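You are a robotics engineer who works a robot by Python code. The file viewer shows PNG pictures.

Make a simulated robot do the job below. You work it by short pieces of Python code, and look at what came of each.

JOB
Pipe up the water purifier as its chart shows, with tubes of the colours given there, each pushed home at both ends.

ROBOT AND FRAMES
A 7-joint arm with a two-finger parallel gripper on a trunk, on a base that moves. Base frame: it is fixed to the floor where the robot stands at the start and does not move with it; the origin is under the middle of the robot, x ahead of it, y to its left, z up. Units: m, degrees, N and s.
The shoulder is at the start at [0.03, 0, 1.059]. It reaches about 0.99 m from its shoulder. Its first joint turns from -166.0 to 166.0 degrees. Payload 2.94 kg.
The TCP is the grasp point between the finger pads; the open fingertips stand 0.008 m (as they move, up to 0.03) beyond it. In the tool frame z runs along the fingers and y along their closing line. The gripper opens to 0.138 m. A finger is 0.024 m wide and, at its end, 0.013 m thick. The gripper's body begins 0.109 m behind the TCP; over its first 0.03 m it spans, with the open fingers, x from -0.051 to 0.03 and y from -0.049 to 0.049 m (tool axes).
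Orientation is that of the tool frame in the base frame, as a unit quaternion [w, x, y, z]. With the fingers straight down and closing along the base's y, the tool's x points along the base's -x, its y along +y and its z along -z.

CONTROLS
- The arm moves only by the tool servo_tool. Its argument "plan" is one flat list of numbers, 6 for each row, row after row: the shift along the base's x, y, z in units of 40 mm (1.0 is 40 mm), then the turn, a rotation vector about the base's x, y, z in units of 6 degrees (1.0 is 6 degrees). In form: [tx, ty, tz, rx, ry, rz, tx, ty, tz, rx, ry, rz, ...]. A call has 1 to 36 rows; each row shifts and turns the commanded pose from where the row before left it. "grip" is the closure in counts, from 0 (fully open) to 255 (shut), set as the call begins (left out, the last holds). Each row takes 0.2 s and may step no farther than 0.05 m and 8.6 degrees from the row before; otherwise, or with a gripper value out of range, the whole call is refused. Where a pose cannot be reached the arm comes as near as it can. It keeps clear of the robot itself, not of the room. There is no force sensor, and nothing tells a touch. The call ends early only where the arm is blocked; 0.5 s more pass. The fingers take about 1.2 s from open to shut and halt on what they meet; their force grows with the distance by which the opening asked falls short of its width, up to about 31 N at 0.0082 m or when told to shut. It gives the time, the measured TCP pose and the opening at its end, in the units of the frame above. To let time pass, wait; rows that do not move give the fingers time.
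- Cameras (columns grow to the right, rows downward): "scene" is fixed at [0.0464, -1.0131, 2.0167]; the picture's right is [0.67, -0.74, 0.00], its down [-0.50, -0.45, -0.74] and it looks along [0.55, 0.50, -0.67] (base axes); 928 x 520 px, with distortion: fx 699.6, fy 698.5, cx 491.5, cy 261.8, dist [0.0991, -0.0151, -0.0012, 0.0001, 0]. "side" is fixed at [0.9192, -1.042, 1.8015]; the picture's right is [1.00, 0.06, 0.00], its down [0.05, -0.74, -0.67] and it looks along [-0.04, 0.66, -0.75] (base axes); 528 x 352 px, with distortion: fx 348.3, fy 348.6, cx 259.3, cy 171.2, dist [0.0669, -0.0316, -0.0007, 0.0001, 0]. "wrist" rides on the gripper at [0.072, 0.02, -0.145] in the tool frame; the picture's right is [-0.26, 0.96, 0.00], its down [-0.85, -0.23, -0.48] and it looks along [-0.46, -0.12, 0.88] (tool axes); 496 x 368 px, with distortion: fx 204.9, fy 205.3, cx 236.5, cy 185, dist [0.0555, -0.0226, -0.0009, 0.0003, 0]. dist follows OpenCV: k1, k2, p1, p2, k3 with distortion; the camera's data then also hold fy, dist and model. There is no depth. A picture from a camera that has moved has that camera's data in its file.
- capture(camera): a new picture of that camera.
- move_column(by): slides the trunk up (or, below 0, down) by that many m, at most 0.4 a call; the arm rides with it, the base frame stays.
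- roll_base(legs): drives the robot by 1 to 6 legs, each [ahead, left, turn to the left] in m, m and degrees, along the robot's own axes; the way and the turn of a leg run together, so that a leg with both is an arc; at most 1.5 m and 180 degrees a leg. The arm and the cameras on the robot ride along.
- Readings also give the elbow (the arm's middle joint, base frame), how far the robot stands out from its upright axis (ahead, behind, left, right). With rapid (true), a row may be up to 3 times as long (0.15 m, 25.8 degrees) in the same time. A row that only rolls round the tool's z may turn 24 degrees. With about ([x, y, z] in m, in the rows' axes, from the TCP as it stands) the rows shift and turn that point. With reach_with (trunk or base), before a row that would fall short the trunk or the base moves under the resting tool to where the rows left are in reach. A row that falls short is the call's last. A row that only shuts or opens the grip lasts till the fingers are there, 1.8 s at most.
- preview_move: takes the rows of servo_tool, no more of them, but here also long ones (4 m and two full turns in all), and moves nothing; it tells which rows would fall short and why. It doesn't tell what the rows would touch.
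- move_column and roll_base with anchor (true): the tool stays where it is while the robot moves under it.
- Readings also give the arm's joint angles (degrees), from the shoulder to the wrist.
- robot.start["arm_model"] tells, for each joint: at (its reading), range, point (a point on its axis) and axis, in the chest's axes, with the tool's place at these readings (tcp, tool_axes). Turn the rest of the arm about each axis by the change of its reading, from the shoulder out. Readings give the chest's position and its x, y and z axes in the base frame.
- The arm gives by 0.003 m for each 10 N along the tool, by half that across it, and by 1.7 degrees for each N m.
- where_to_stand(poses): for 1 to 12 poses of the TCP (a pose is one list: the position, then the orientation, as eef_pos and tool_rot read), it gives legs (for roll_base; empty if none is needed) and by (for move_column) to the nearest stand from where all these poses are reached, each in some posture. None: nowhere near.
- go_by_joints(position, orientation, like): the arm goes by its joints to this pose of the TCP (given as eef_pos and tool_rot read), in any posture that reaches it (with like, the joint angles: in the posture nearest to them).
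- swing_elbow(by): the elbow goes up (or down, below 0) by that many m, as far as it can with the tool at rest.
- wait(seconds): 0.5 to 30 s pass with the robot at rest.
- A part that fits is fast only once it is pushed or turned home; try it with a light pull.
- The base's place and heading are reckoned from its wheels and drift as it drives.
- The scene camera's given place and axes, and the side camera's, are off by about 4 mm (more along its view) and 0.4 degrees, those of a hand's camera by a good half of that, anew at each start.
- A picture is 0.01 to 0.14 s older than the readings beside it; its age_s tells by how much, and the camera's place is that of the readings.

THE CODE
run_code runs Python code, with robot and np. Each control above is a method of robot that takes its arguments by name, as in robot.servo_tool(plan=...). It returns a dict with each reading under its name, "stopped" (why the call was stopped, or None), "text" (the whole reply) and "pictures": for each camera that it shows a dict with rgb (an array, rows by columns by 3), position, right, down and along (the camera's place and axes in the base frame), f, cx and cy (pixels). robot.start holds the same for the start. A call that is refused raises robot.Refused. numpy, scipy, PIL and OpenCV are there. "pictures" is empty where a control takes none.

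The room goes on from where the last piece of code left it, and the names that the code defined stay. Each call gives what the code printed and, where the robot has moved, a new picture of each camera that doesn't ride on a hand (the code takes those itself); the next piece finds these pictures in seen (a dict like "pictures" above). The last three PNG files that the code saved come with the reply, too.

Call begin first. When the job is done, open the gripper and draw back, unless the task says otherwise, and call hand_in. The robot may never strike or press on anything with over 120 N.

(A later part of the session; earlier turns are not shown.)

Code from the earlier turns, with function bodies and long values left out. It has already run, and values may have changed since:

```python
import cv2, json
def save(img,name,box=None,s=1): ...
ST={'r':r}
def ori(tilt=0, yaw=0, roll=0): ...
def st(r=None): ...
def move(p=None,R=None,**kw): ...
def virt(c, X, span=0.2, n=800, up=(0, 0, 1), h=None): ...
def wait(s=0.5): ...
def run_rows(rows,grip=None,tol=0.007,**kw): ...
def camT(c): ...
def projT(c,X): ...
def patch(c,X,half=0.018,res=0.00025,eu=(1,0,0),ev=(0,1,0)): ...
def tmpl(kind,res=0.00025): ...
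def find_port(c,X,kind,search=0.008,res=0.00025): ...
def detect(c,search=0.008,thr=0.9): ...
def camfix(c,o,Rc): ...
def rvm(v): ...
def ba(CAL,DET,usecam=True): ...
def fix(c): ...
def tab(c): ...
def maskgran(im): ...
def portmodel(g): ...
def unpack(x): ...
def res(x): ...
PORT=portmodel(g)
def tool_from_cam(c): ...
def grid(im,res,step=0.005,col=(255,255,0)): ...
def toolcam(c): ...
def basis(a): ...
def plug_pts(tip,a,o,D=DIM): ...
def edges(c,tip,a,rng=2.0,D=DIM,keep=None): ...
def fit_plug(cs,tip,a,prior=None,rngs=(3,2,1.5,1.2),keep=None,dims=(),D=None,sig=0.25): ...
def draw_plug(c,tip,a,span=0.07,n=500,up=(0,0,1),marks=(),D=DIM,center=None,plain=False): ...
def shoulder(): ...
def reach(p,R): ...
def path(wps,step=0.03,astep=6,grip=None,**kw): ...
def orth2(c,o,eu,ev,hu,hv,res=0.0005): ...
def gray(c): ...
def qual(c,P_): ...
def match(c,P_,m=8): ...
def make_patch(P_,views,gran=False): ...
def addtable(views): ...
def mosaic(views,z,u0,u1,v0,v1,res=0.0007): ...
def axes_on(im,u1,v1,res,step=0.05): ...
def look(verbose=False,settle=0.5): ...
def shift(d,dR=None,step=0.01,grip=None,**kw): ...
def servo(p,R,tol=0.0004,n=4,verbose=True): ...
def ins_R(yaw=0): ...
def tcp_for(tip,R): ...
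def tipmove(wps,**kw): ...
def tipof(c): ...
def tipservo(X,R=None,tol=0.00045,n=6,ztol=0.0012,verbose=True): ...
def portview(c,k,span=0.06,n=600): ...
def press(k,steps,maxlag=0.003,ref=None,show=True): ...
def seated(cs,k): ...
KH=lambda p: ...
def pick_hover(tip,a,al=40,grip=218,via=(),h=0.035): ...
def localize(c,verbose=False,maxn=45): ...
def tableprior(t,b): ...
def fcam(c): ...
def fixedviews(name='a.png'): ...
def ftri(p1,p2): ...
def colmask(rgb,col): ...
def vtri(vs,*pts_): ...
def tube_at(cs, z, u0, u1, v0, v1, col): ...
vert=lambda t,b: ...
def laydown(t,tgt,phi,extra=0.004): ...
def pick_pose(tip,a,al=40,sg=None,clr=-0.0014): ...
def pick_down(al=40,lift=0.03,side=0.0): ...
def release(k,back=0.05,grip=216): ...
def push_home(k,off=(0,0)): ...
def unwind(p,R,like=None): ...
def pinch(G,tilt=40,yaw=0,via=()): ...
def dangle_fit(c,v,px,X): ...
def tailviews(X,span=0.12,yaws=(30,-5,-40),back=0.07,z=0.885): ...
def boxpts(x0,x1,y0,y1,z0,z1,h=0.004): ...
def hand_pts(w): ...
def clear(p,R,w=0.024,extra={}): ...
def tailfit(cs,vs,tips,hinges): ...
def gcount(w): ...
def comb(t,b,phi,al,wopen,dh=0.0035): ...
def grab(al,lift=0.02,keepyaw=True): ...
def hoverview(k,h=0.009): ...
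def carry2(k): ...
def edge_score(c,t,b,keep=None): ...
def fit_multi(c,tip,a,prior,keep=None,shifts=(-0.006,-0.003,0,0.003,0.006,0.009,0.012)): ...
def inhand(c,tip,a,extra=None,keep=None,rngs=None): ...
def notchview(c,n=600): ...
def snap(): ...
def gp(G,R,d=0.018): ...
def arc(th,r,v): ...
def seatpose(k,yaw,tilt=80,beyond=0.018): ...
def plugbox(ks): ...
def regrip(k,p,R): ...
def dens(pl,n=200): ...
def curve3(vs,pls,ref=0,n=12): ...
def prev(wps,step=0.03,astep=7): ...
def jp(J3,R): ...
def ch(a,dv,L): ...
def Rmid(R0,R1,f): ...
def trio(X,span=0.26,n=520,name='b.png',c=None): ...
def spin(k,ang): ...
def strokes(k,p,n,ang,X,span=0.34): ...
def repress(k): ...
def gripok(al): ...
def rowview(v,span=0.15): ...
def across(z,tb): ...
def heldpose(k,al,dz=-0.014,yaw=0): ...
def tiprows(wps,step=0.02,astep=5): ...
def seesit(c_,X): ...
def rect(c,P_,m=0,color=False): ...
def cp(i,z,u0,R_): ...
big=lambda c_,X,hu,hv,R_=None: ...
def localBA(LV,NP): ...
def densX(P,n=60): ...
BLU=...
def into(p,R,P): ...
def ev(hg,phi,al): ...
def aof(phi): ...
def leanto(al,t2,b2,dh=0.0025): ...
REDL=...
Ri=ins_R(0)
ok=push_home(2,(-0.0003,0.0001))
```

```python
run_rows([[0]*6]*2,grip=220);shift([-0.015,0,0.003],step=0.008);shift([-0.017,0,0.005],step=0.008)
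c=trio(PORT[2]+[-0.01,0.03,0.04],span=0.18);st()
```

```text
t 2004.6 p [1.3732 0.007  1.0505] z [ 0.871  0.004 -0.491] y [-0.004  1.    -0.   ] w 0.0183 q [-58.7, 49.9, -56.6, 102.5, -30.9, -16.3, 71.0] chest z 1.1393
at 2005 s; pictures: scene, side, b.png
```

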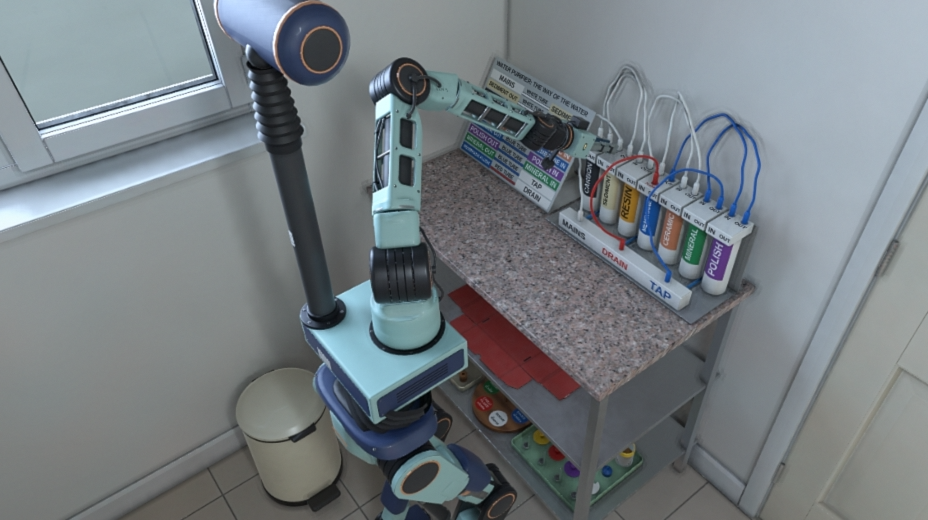

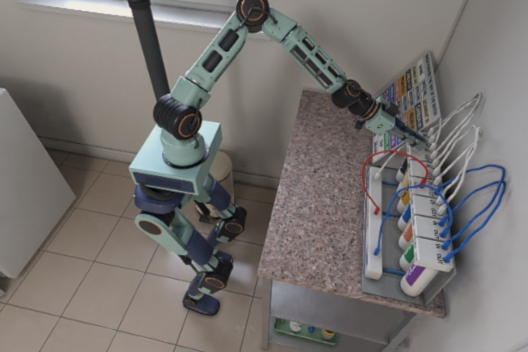

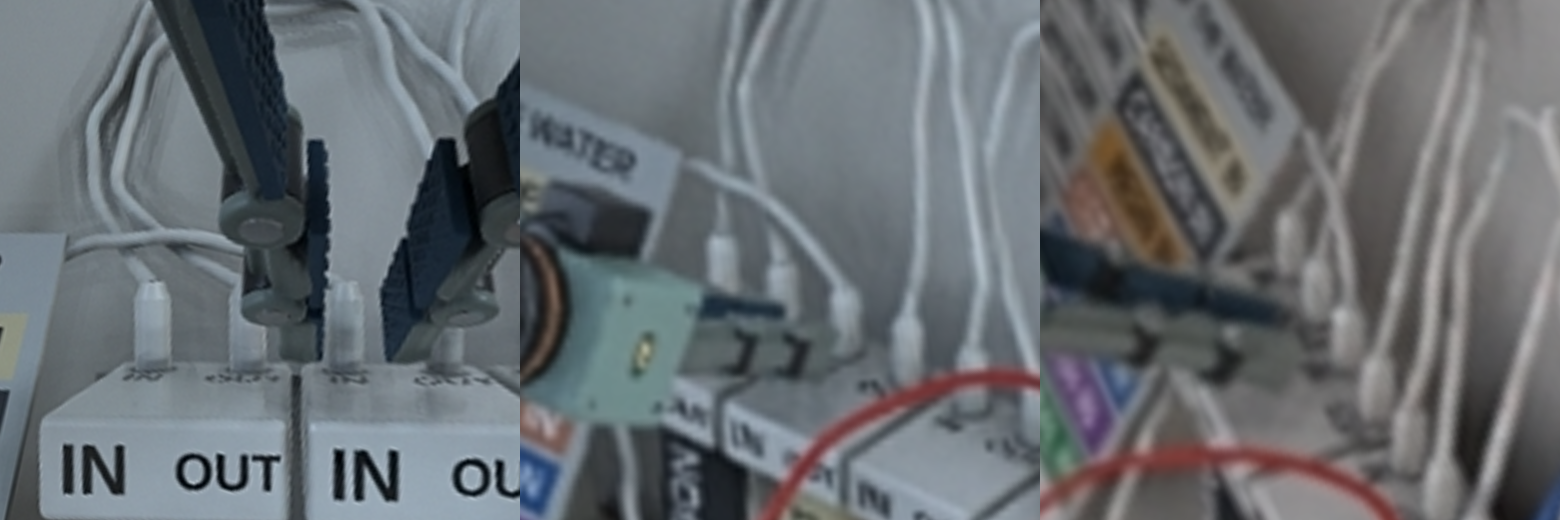

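```python
shift([-0.035,0.0,0.012],step=0.01)
def lv(u,v_,Xv,span,h=330,z=1.068):
    p,R=np.array([u,v_,z]),ori(80,0);print('clear',min(into(p,R,REDL).values()),min(into(p,R,BLU).values()))
    move(p,R,step=0.015);c=look();return virt(c,Xv,span,1400,h=h)['rgb']
run_rows([[0]*6],grip=200)
a1=lv(1.345,0.012,[1.428,0.03,1.033],0.16)
a2=lv(1.33,-0.02,[1.428,-0.06,1.033],0.17)
save(np.vstack([a1,a2]),'b.png');st()
```

```text
clear 55 170
clear 27 145
t 2009.6 p [ 1.3284 -0.0199  1.0697] z [ 0.985  0.003 -0.173] y [-0.003  1.     0.   ] w 0.0294 q [-73.7, 71.7, -74.1, 119.6, 1.7, -41.5, 67.3] chest z 1.14
at 2010 s; pictures: scene, side, b.png
```

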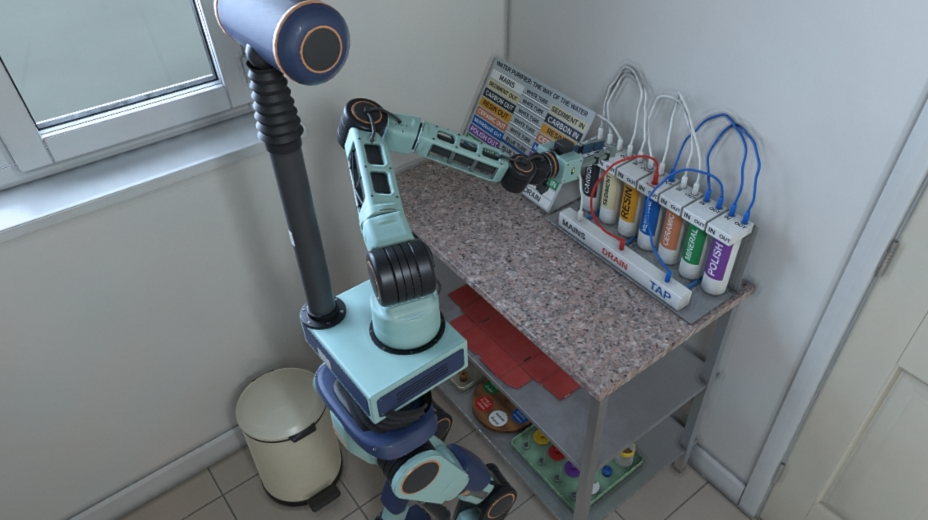

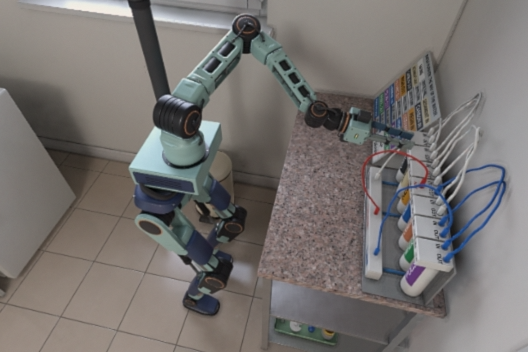

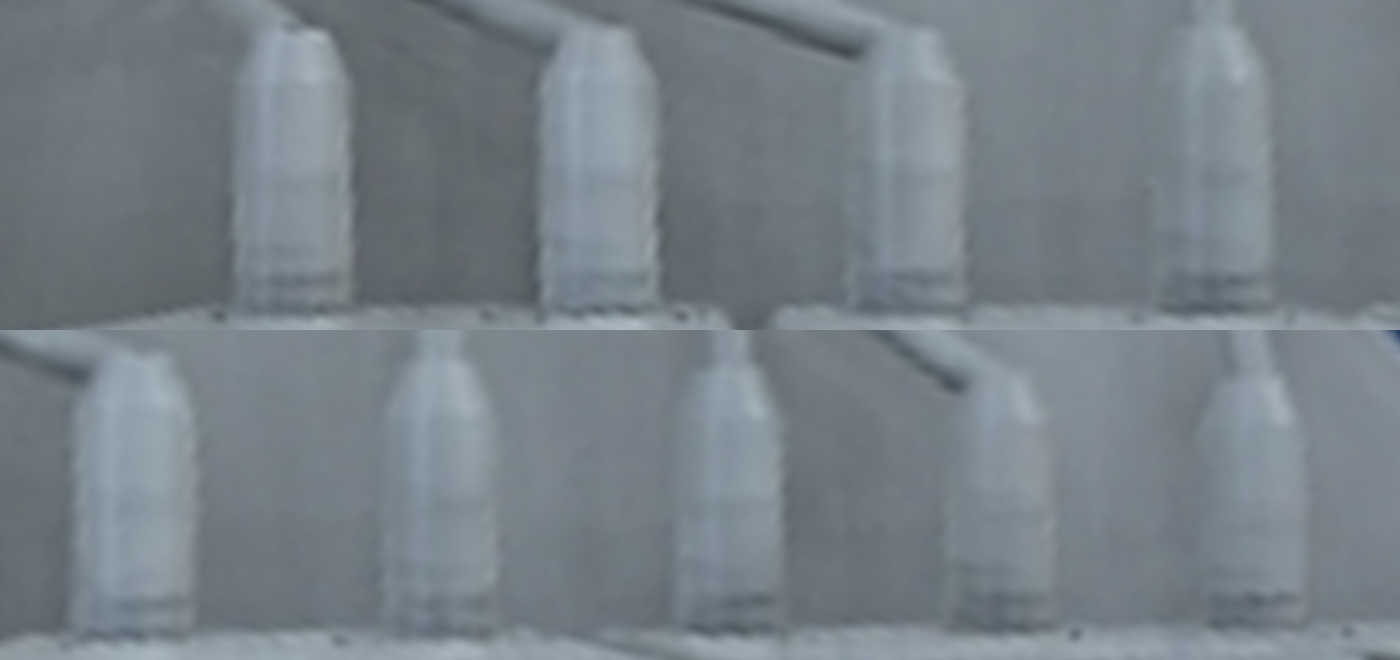

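```python
path([([1.27,0.0,1.08],ori(70,0)),([1.17,0.0,1.07],ori(35,0)),([1.13,-0.12,1.05],ori(20,0))],step=0.02)
unwind([1.13,-0.26,1.05],ori(20,0))
path([([1.20,-0.345,1.07],ori(50,0)),([1.28,-0.35,1.07],ori(75,0))],step=0.02)
a1=lv(1.335,-0.35,[1.428,-0.325,1.033],0.17);c=ST['c']
a2=virt(c,[1.41,-0.2,1.033],0.17,1400,h=330)['rgb']
save(np.vstack([a1,a2]),'b.png');st()
```

```text
t 2016.5 p [ 1.1311 -0.2593  1.0492] z [ 0.342 -0.001 -0.94 ] y [-0.003  1.    -0.002] w 0.0294 q [25.7, 8.5, 10.3, 119.0, 6.7, 33.5, -20.6] chest z 1.1389 
clear 192 119
t 2021.0 p [ 1.3334 -0.3511  1.0676] z [ 0.984  0.001 -0.176] y [0.    1.    0.006] w 0.0294 q [27.8, 37.1, 1.6, 113.9, 147.9, 54.0, -165.4] chest z 1.1397
at 2021 s; pictures: scene, side, b.png
```

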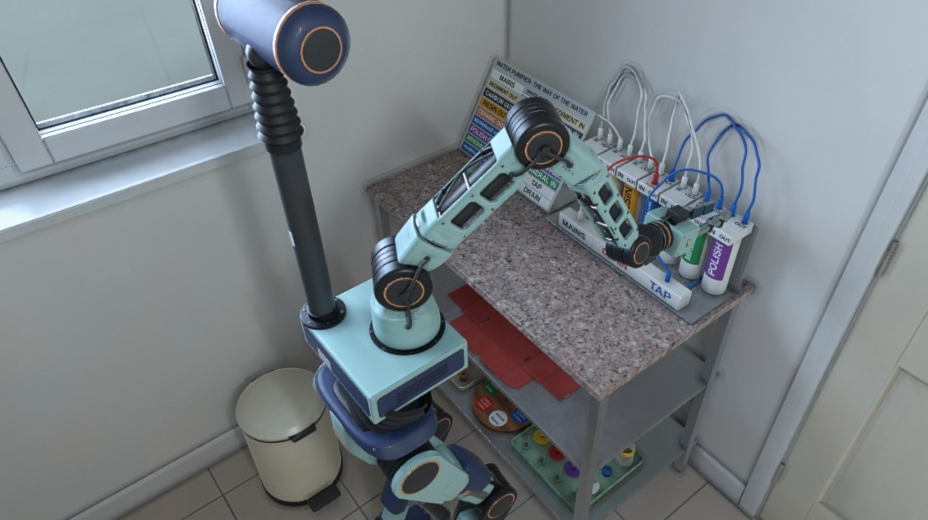

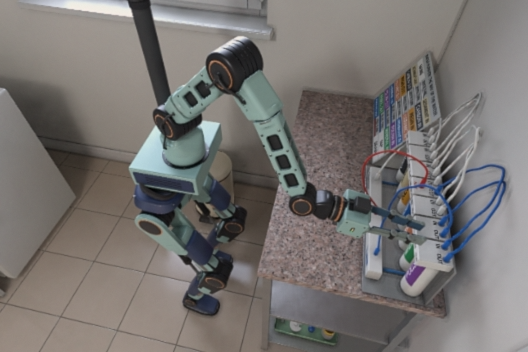

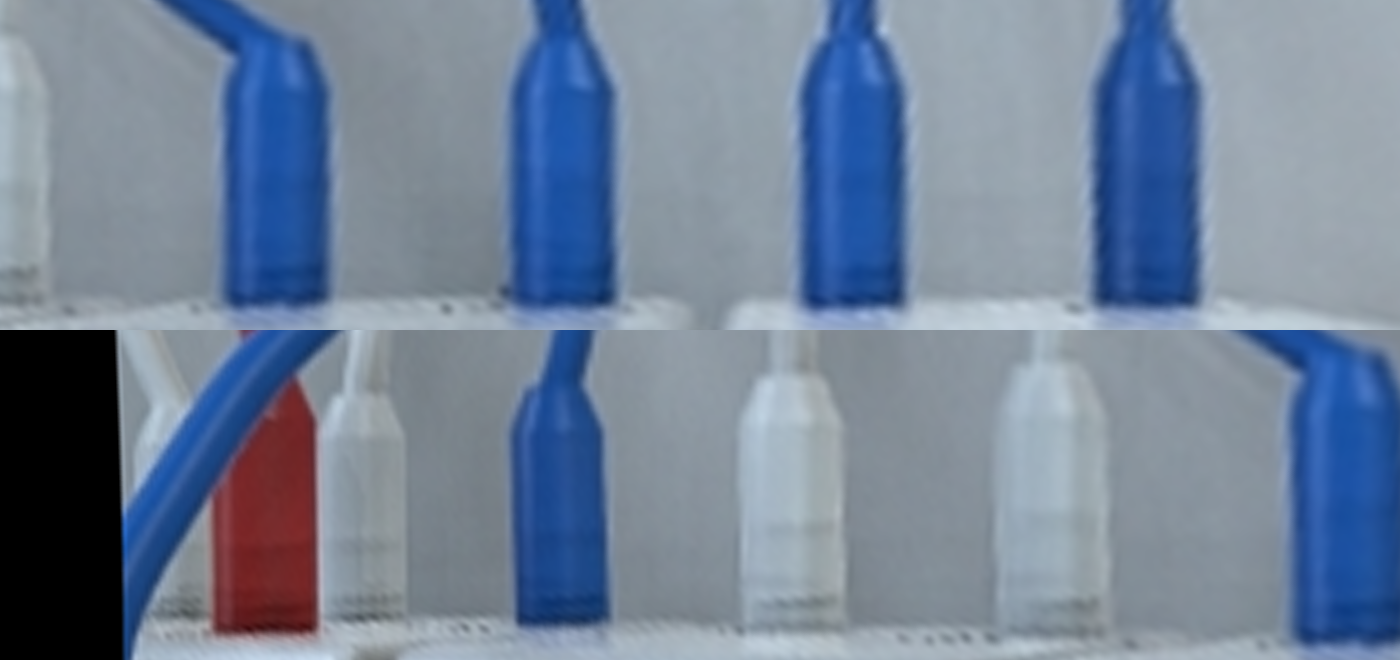

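```python
path([([1.26,-0.35,1.075],ori(70,0)),([1.17,-0.33,1.06],ori(35,0))],step=0.02)
unwind([1.12,-0.2,1.03],ori(20,0))
path([([1.12,0.0,0.98],ori(25,0)),([1.19,0.0,0.92],ori(55,0))],step=0.025)
p,R=np.array([1.25,-0.005,0.893]),ori(73,0);print(clear(p,R,0.03),min(into(p,R,REDL).values()))
move(p,R,step=0.015);c=look(True)
save(np.hstack([virt(c,PORT[k_]+[0,0,0.015],0.07,480)['rgb'] for k_ in ('M','D')]+[virt(c,[1.33,0.04,0.93],0.25,480)['rgb']]),'b.png');st()
```

```text
t 2025.6 p [ 1.1213 -0.2013  1.0298] z [ 0.346 -0.002 -0.938] y [ 0.003  1.    -0.001] w 0.0294 q [6.9, 7.0, -0.8, 124.7, 5.7, 28.3, -11.8] chest z 1.1402 
{'finger': '24 block, table 72', 'body': '151 block, table 93', 'cam': '177 block, table 25'} 82
fix n 15 shift [1.31 0.12 0.69] [-0.06  0.02  0.09] rms 0.73 sd [0.21 0.19 0.19]
t 2031.9 p [ 1.249  -0.0022  0.893 ] z [ 0.954  0.003 -0.3  ] y [-0.003  1.    -0.   ] w 0.0294 q [-84.0, 93.1, -64.0, 124.4, 13.3, -41.7, 80.3] chest z 1.1345
at 2032 s; pictures: scene, side, b.png
```

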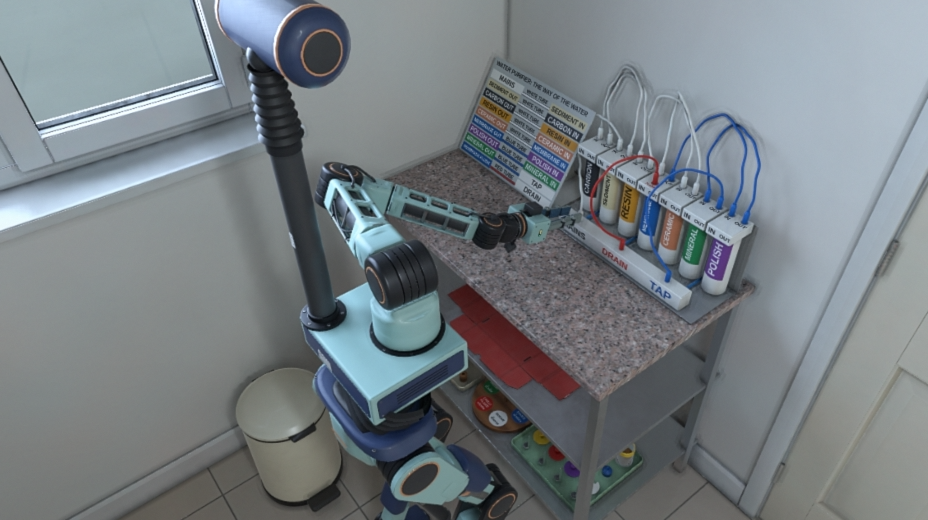

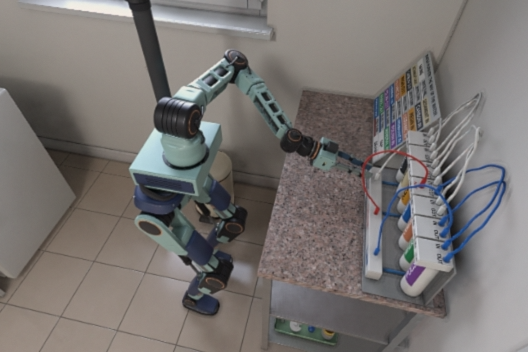

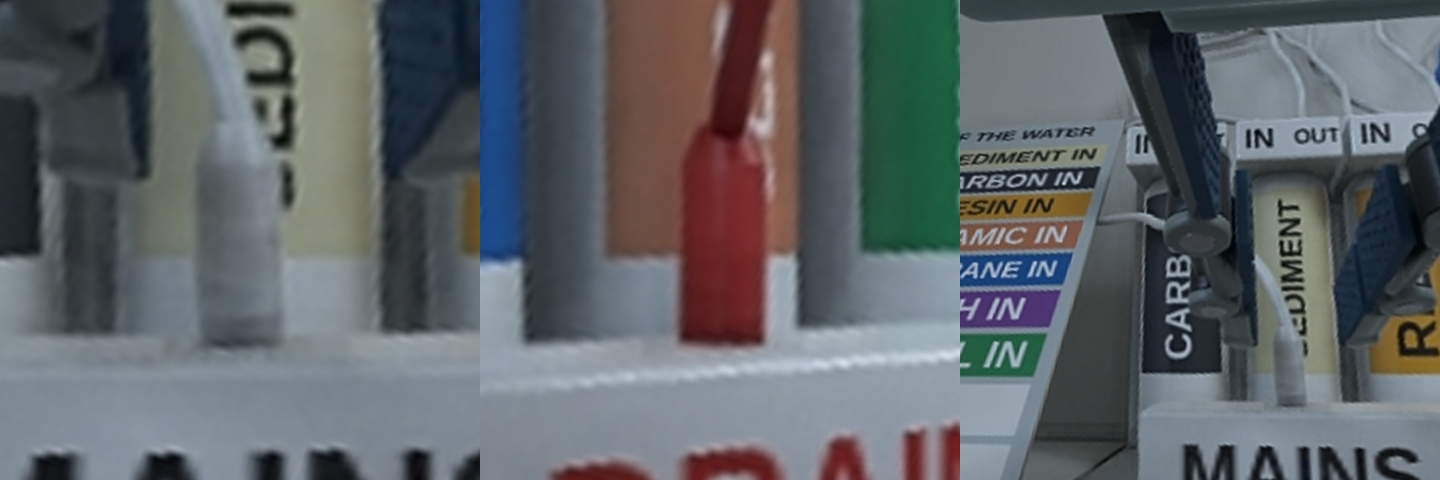

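```python
path([([1.20,0.0,0.925],ori(55,0)),([1.13,0.0,1.0],ori(25,0))],step=0.02)
unwind([1.08,0.02,1.08],ori(15,0));run_rows([[0]*6]*2,grip=0)
path([([1.0,0.16,1.08],ori(5,0))],step=0.025);wait(8);st()
s_,d_=fixedviews()
s0=robot.start['pictures']['scene']['rgb'];s1=s_['rgb']
save(np.hstack([cv2.resize(x[40:340,430:780],None,fx=2.3,fy=2.3,interpolation=cv2.INTER_CUBIC) for x in (s0,s1)]),'b.png')
for nme,(y0,y1,x0,x1) in dict(chart=(90,170,500,570),block=(268,310,640,692),polish=(225,295,700,750)).items():
    g0=cv2.cvtColor(s0,cv2.COLOR_RGB2GRAY)[y0:y1,x0:x1];g1=cv2.cvtColor(s1,cv2.COLOR_RGB2GRAY)[y0-6:y1+6,x0-6:x1+6]
    m=cv2.matchTemplate(g1,g0,cv2.TM_CCOEFF_NORMED);print(nme,np.array(np.unravel_index(m.argmax(),m.shape))-6,round(float(m.max()),2))
```

```text
t 2036.6 p [1.0797 0.0205 1.0793] z [ 0.259  0.001 -0.966] y [-0.001  1.     0.001] w 0.0294 q [-36.0, 5.4, -9.9, 115.8, -7.9, 45.7, 31.5] chest z 1.1382 
t 2048.1 p [1.0003 0.1597 1.0784] z [ 0.089 -0.005 -0.996] y [ 0.004  1.    -0.005] w 0.138 q [-51.5, 13.4, -7.3, 104.3, -2.5, 59.0, 46.3] chest z 1.1381 
chart [0 0] 1.0
block [0 0] 0.94
polish [0 0] 1.0
at 2048 s; pictures: scene, side, a.png, b.png
```

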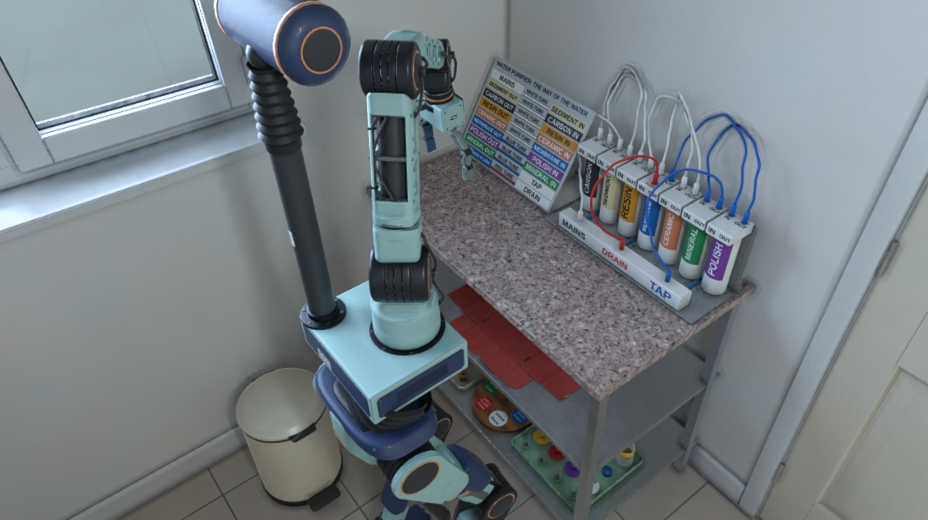

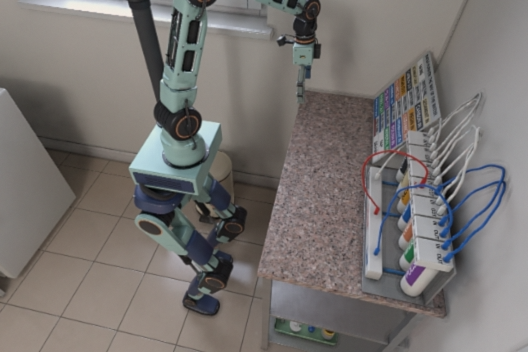

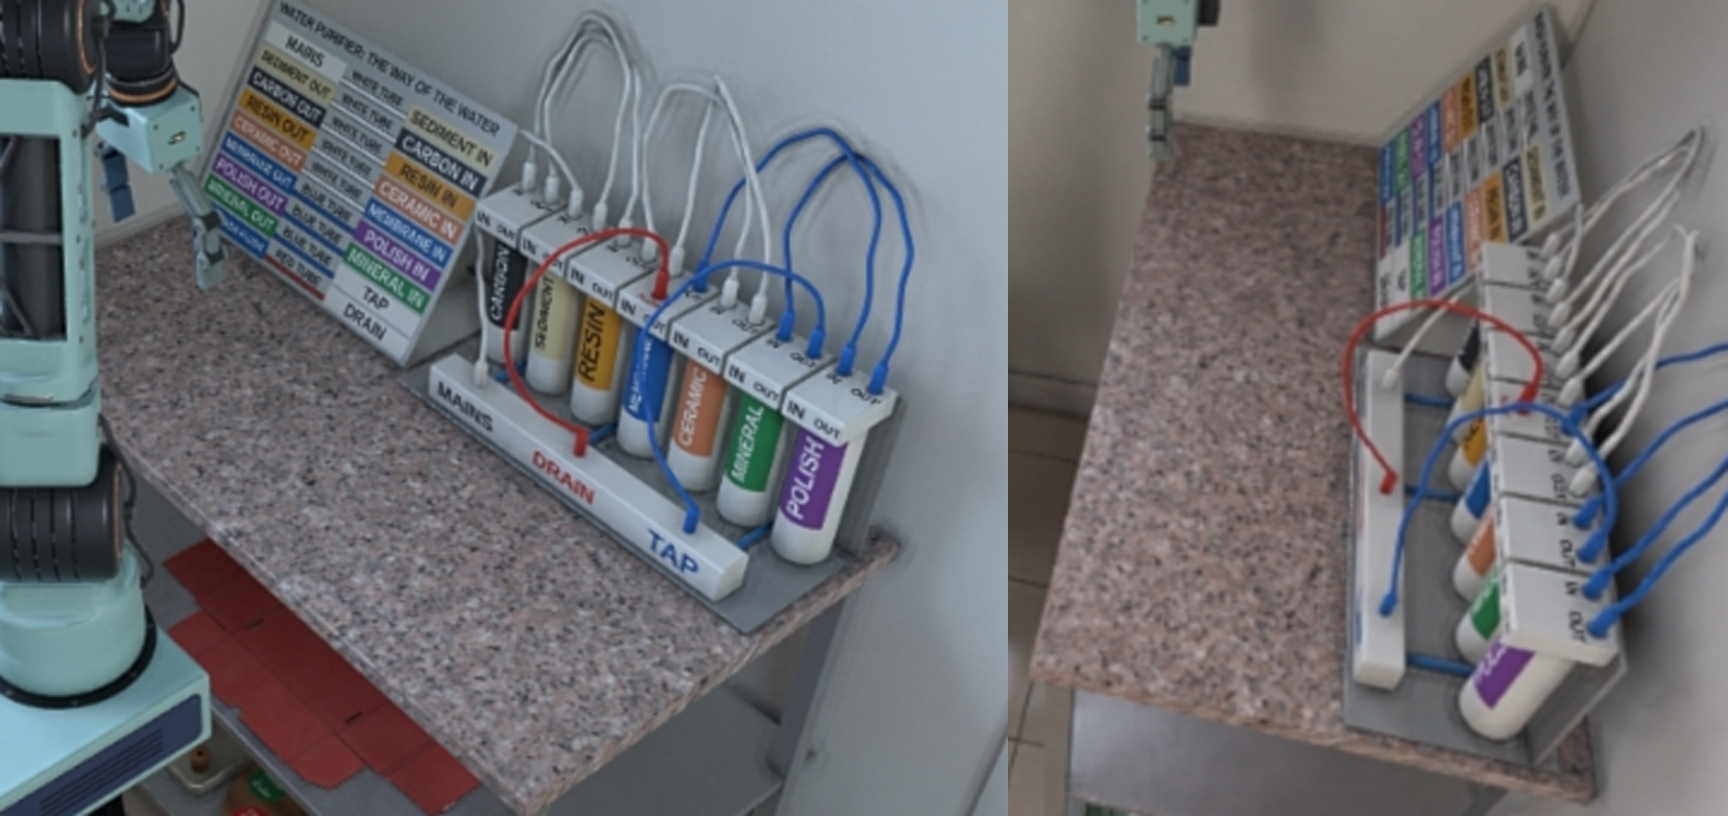

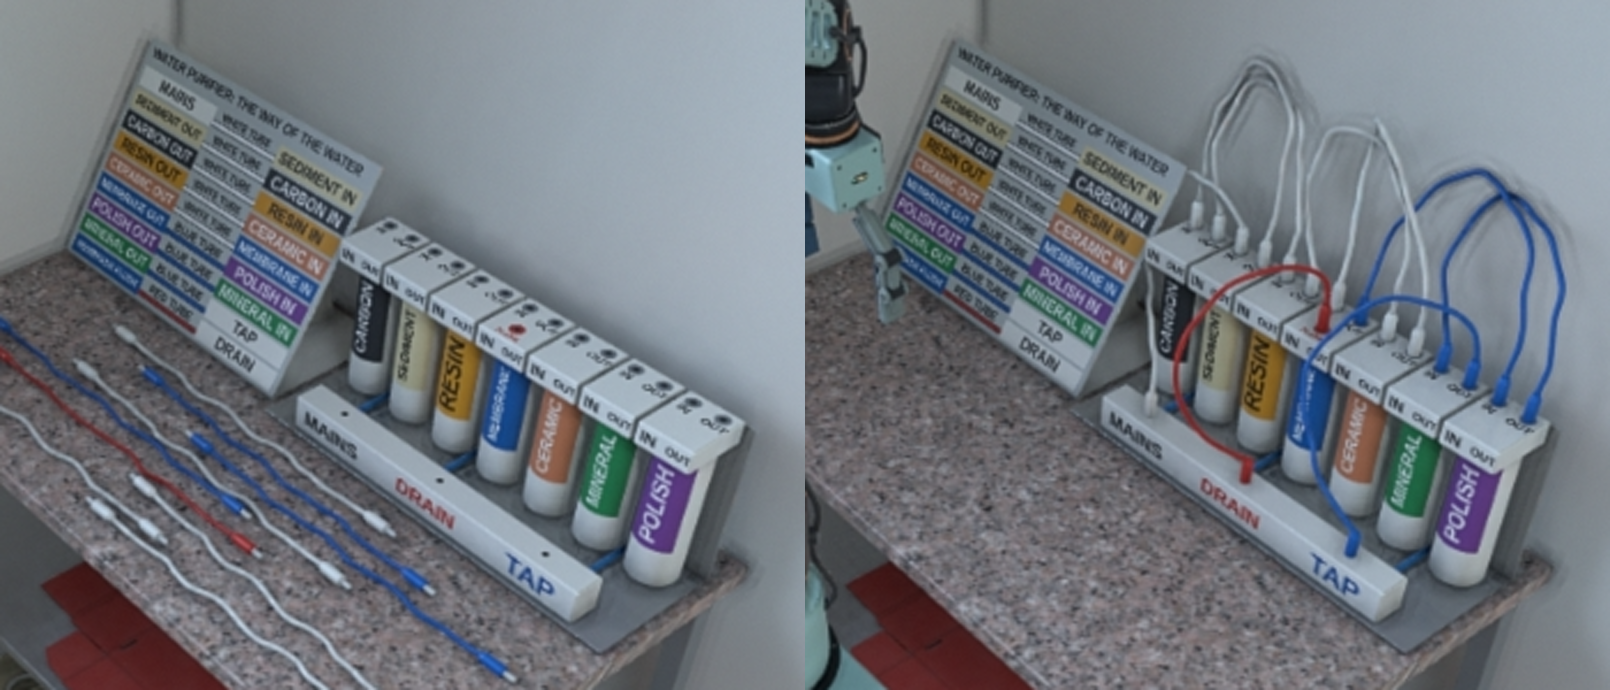

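Request:
hand_in()

```text
Handed in.
```

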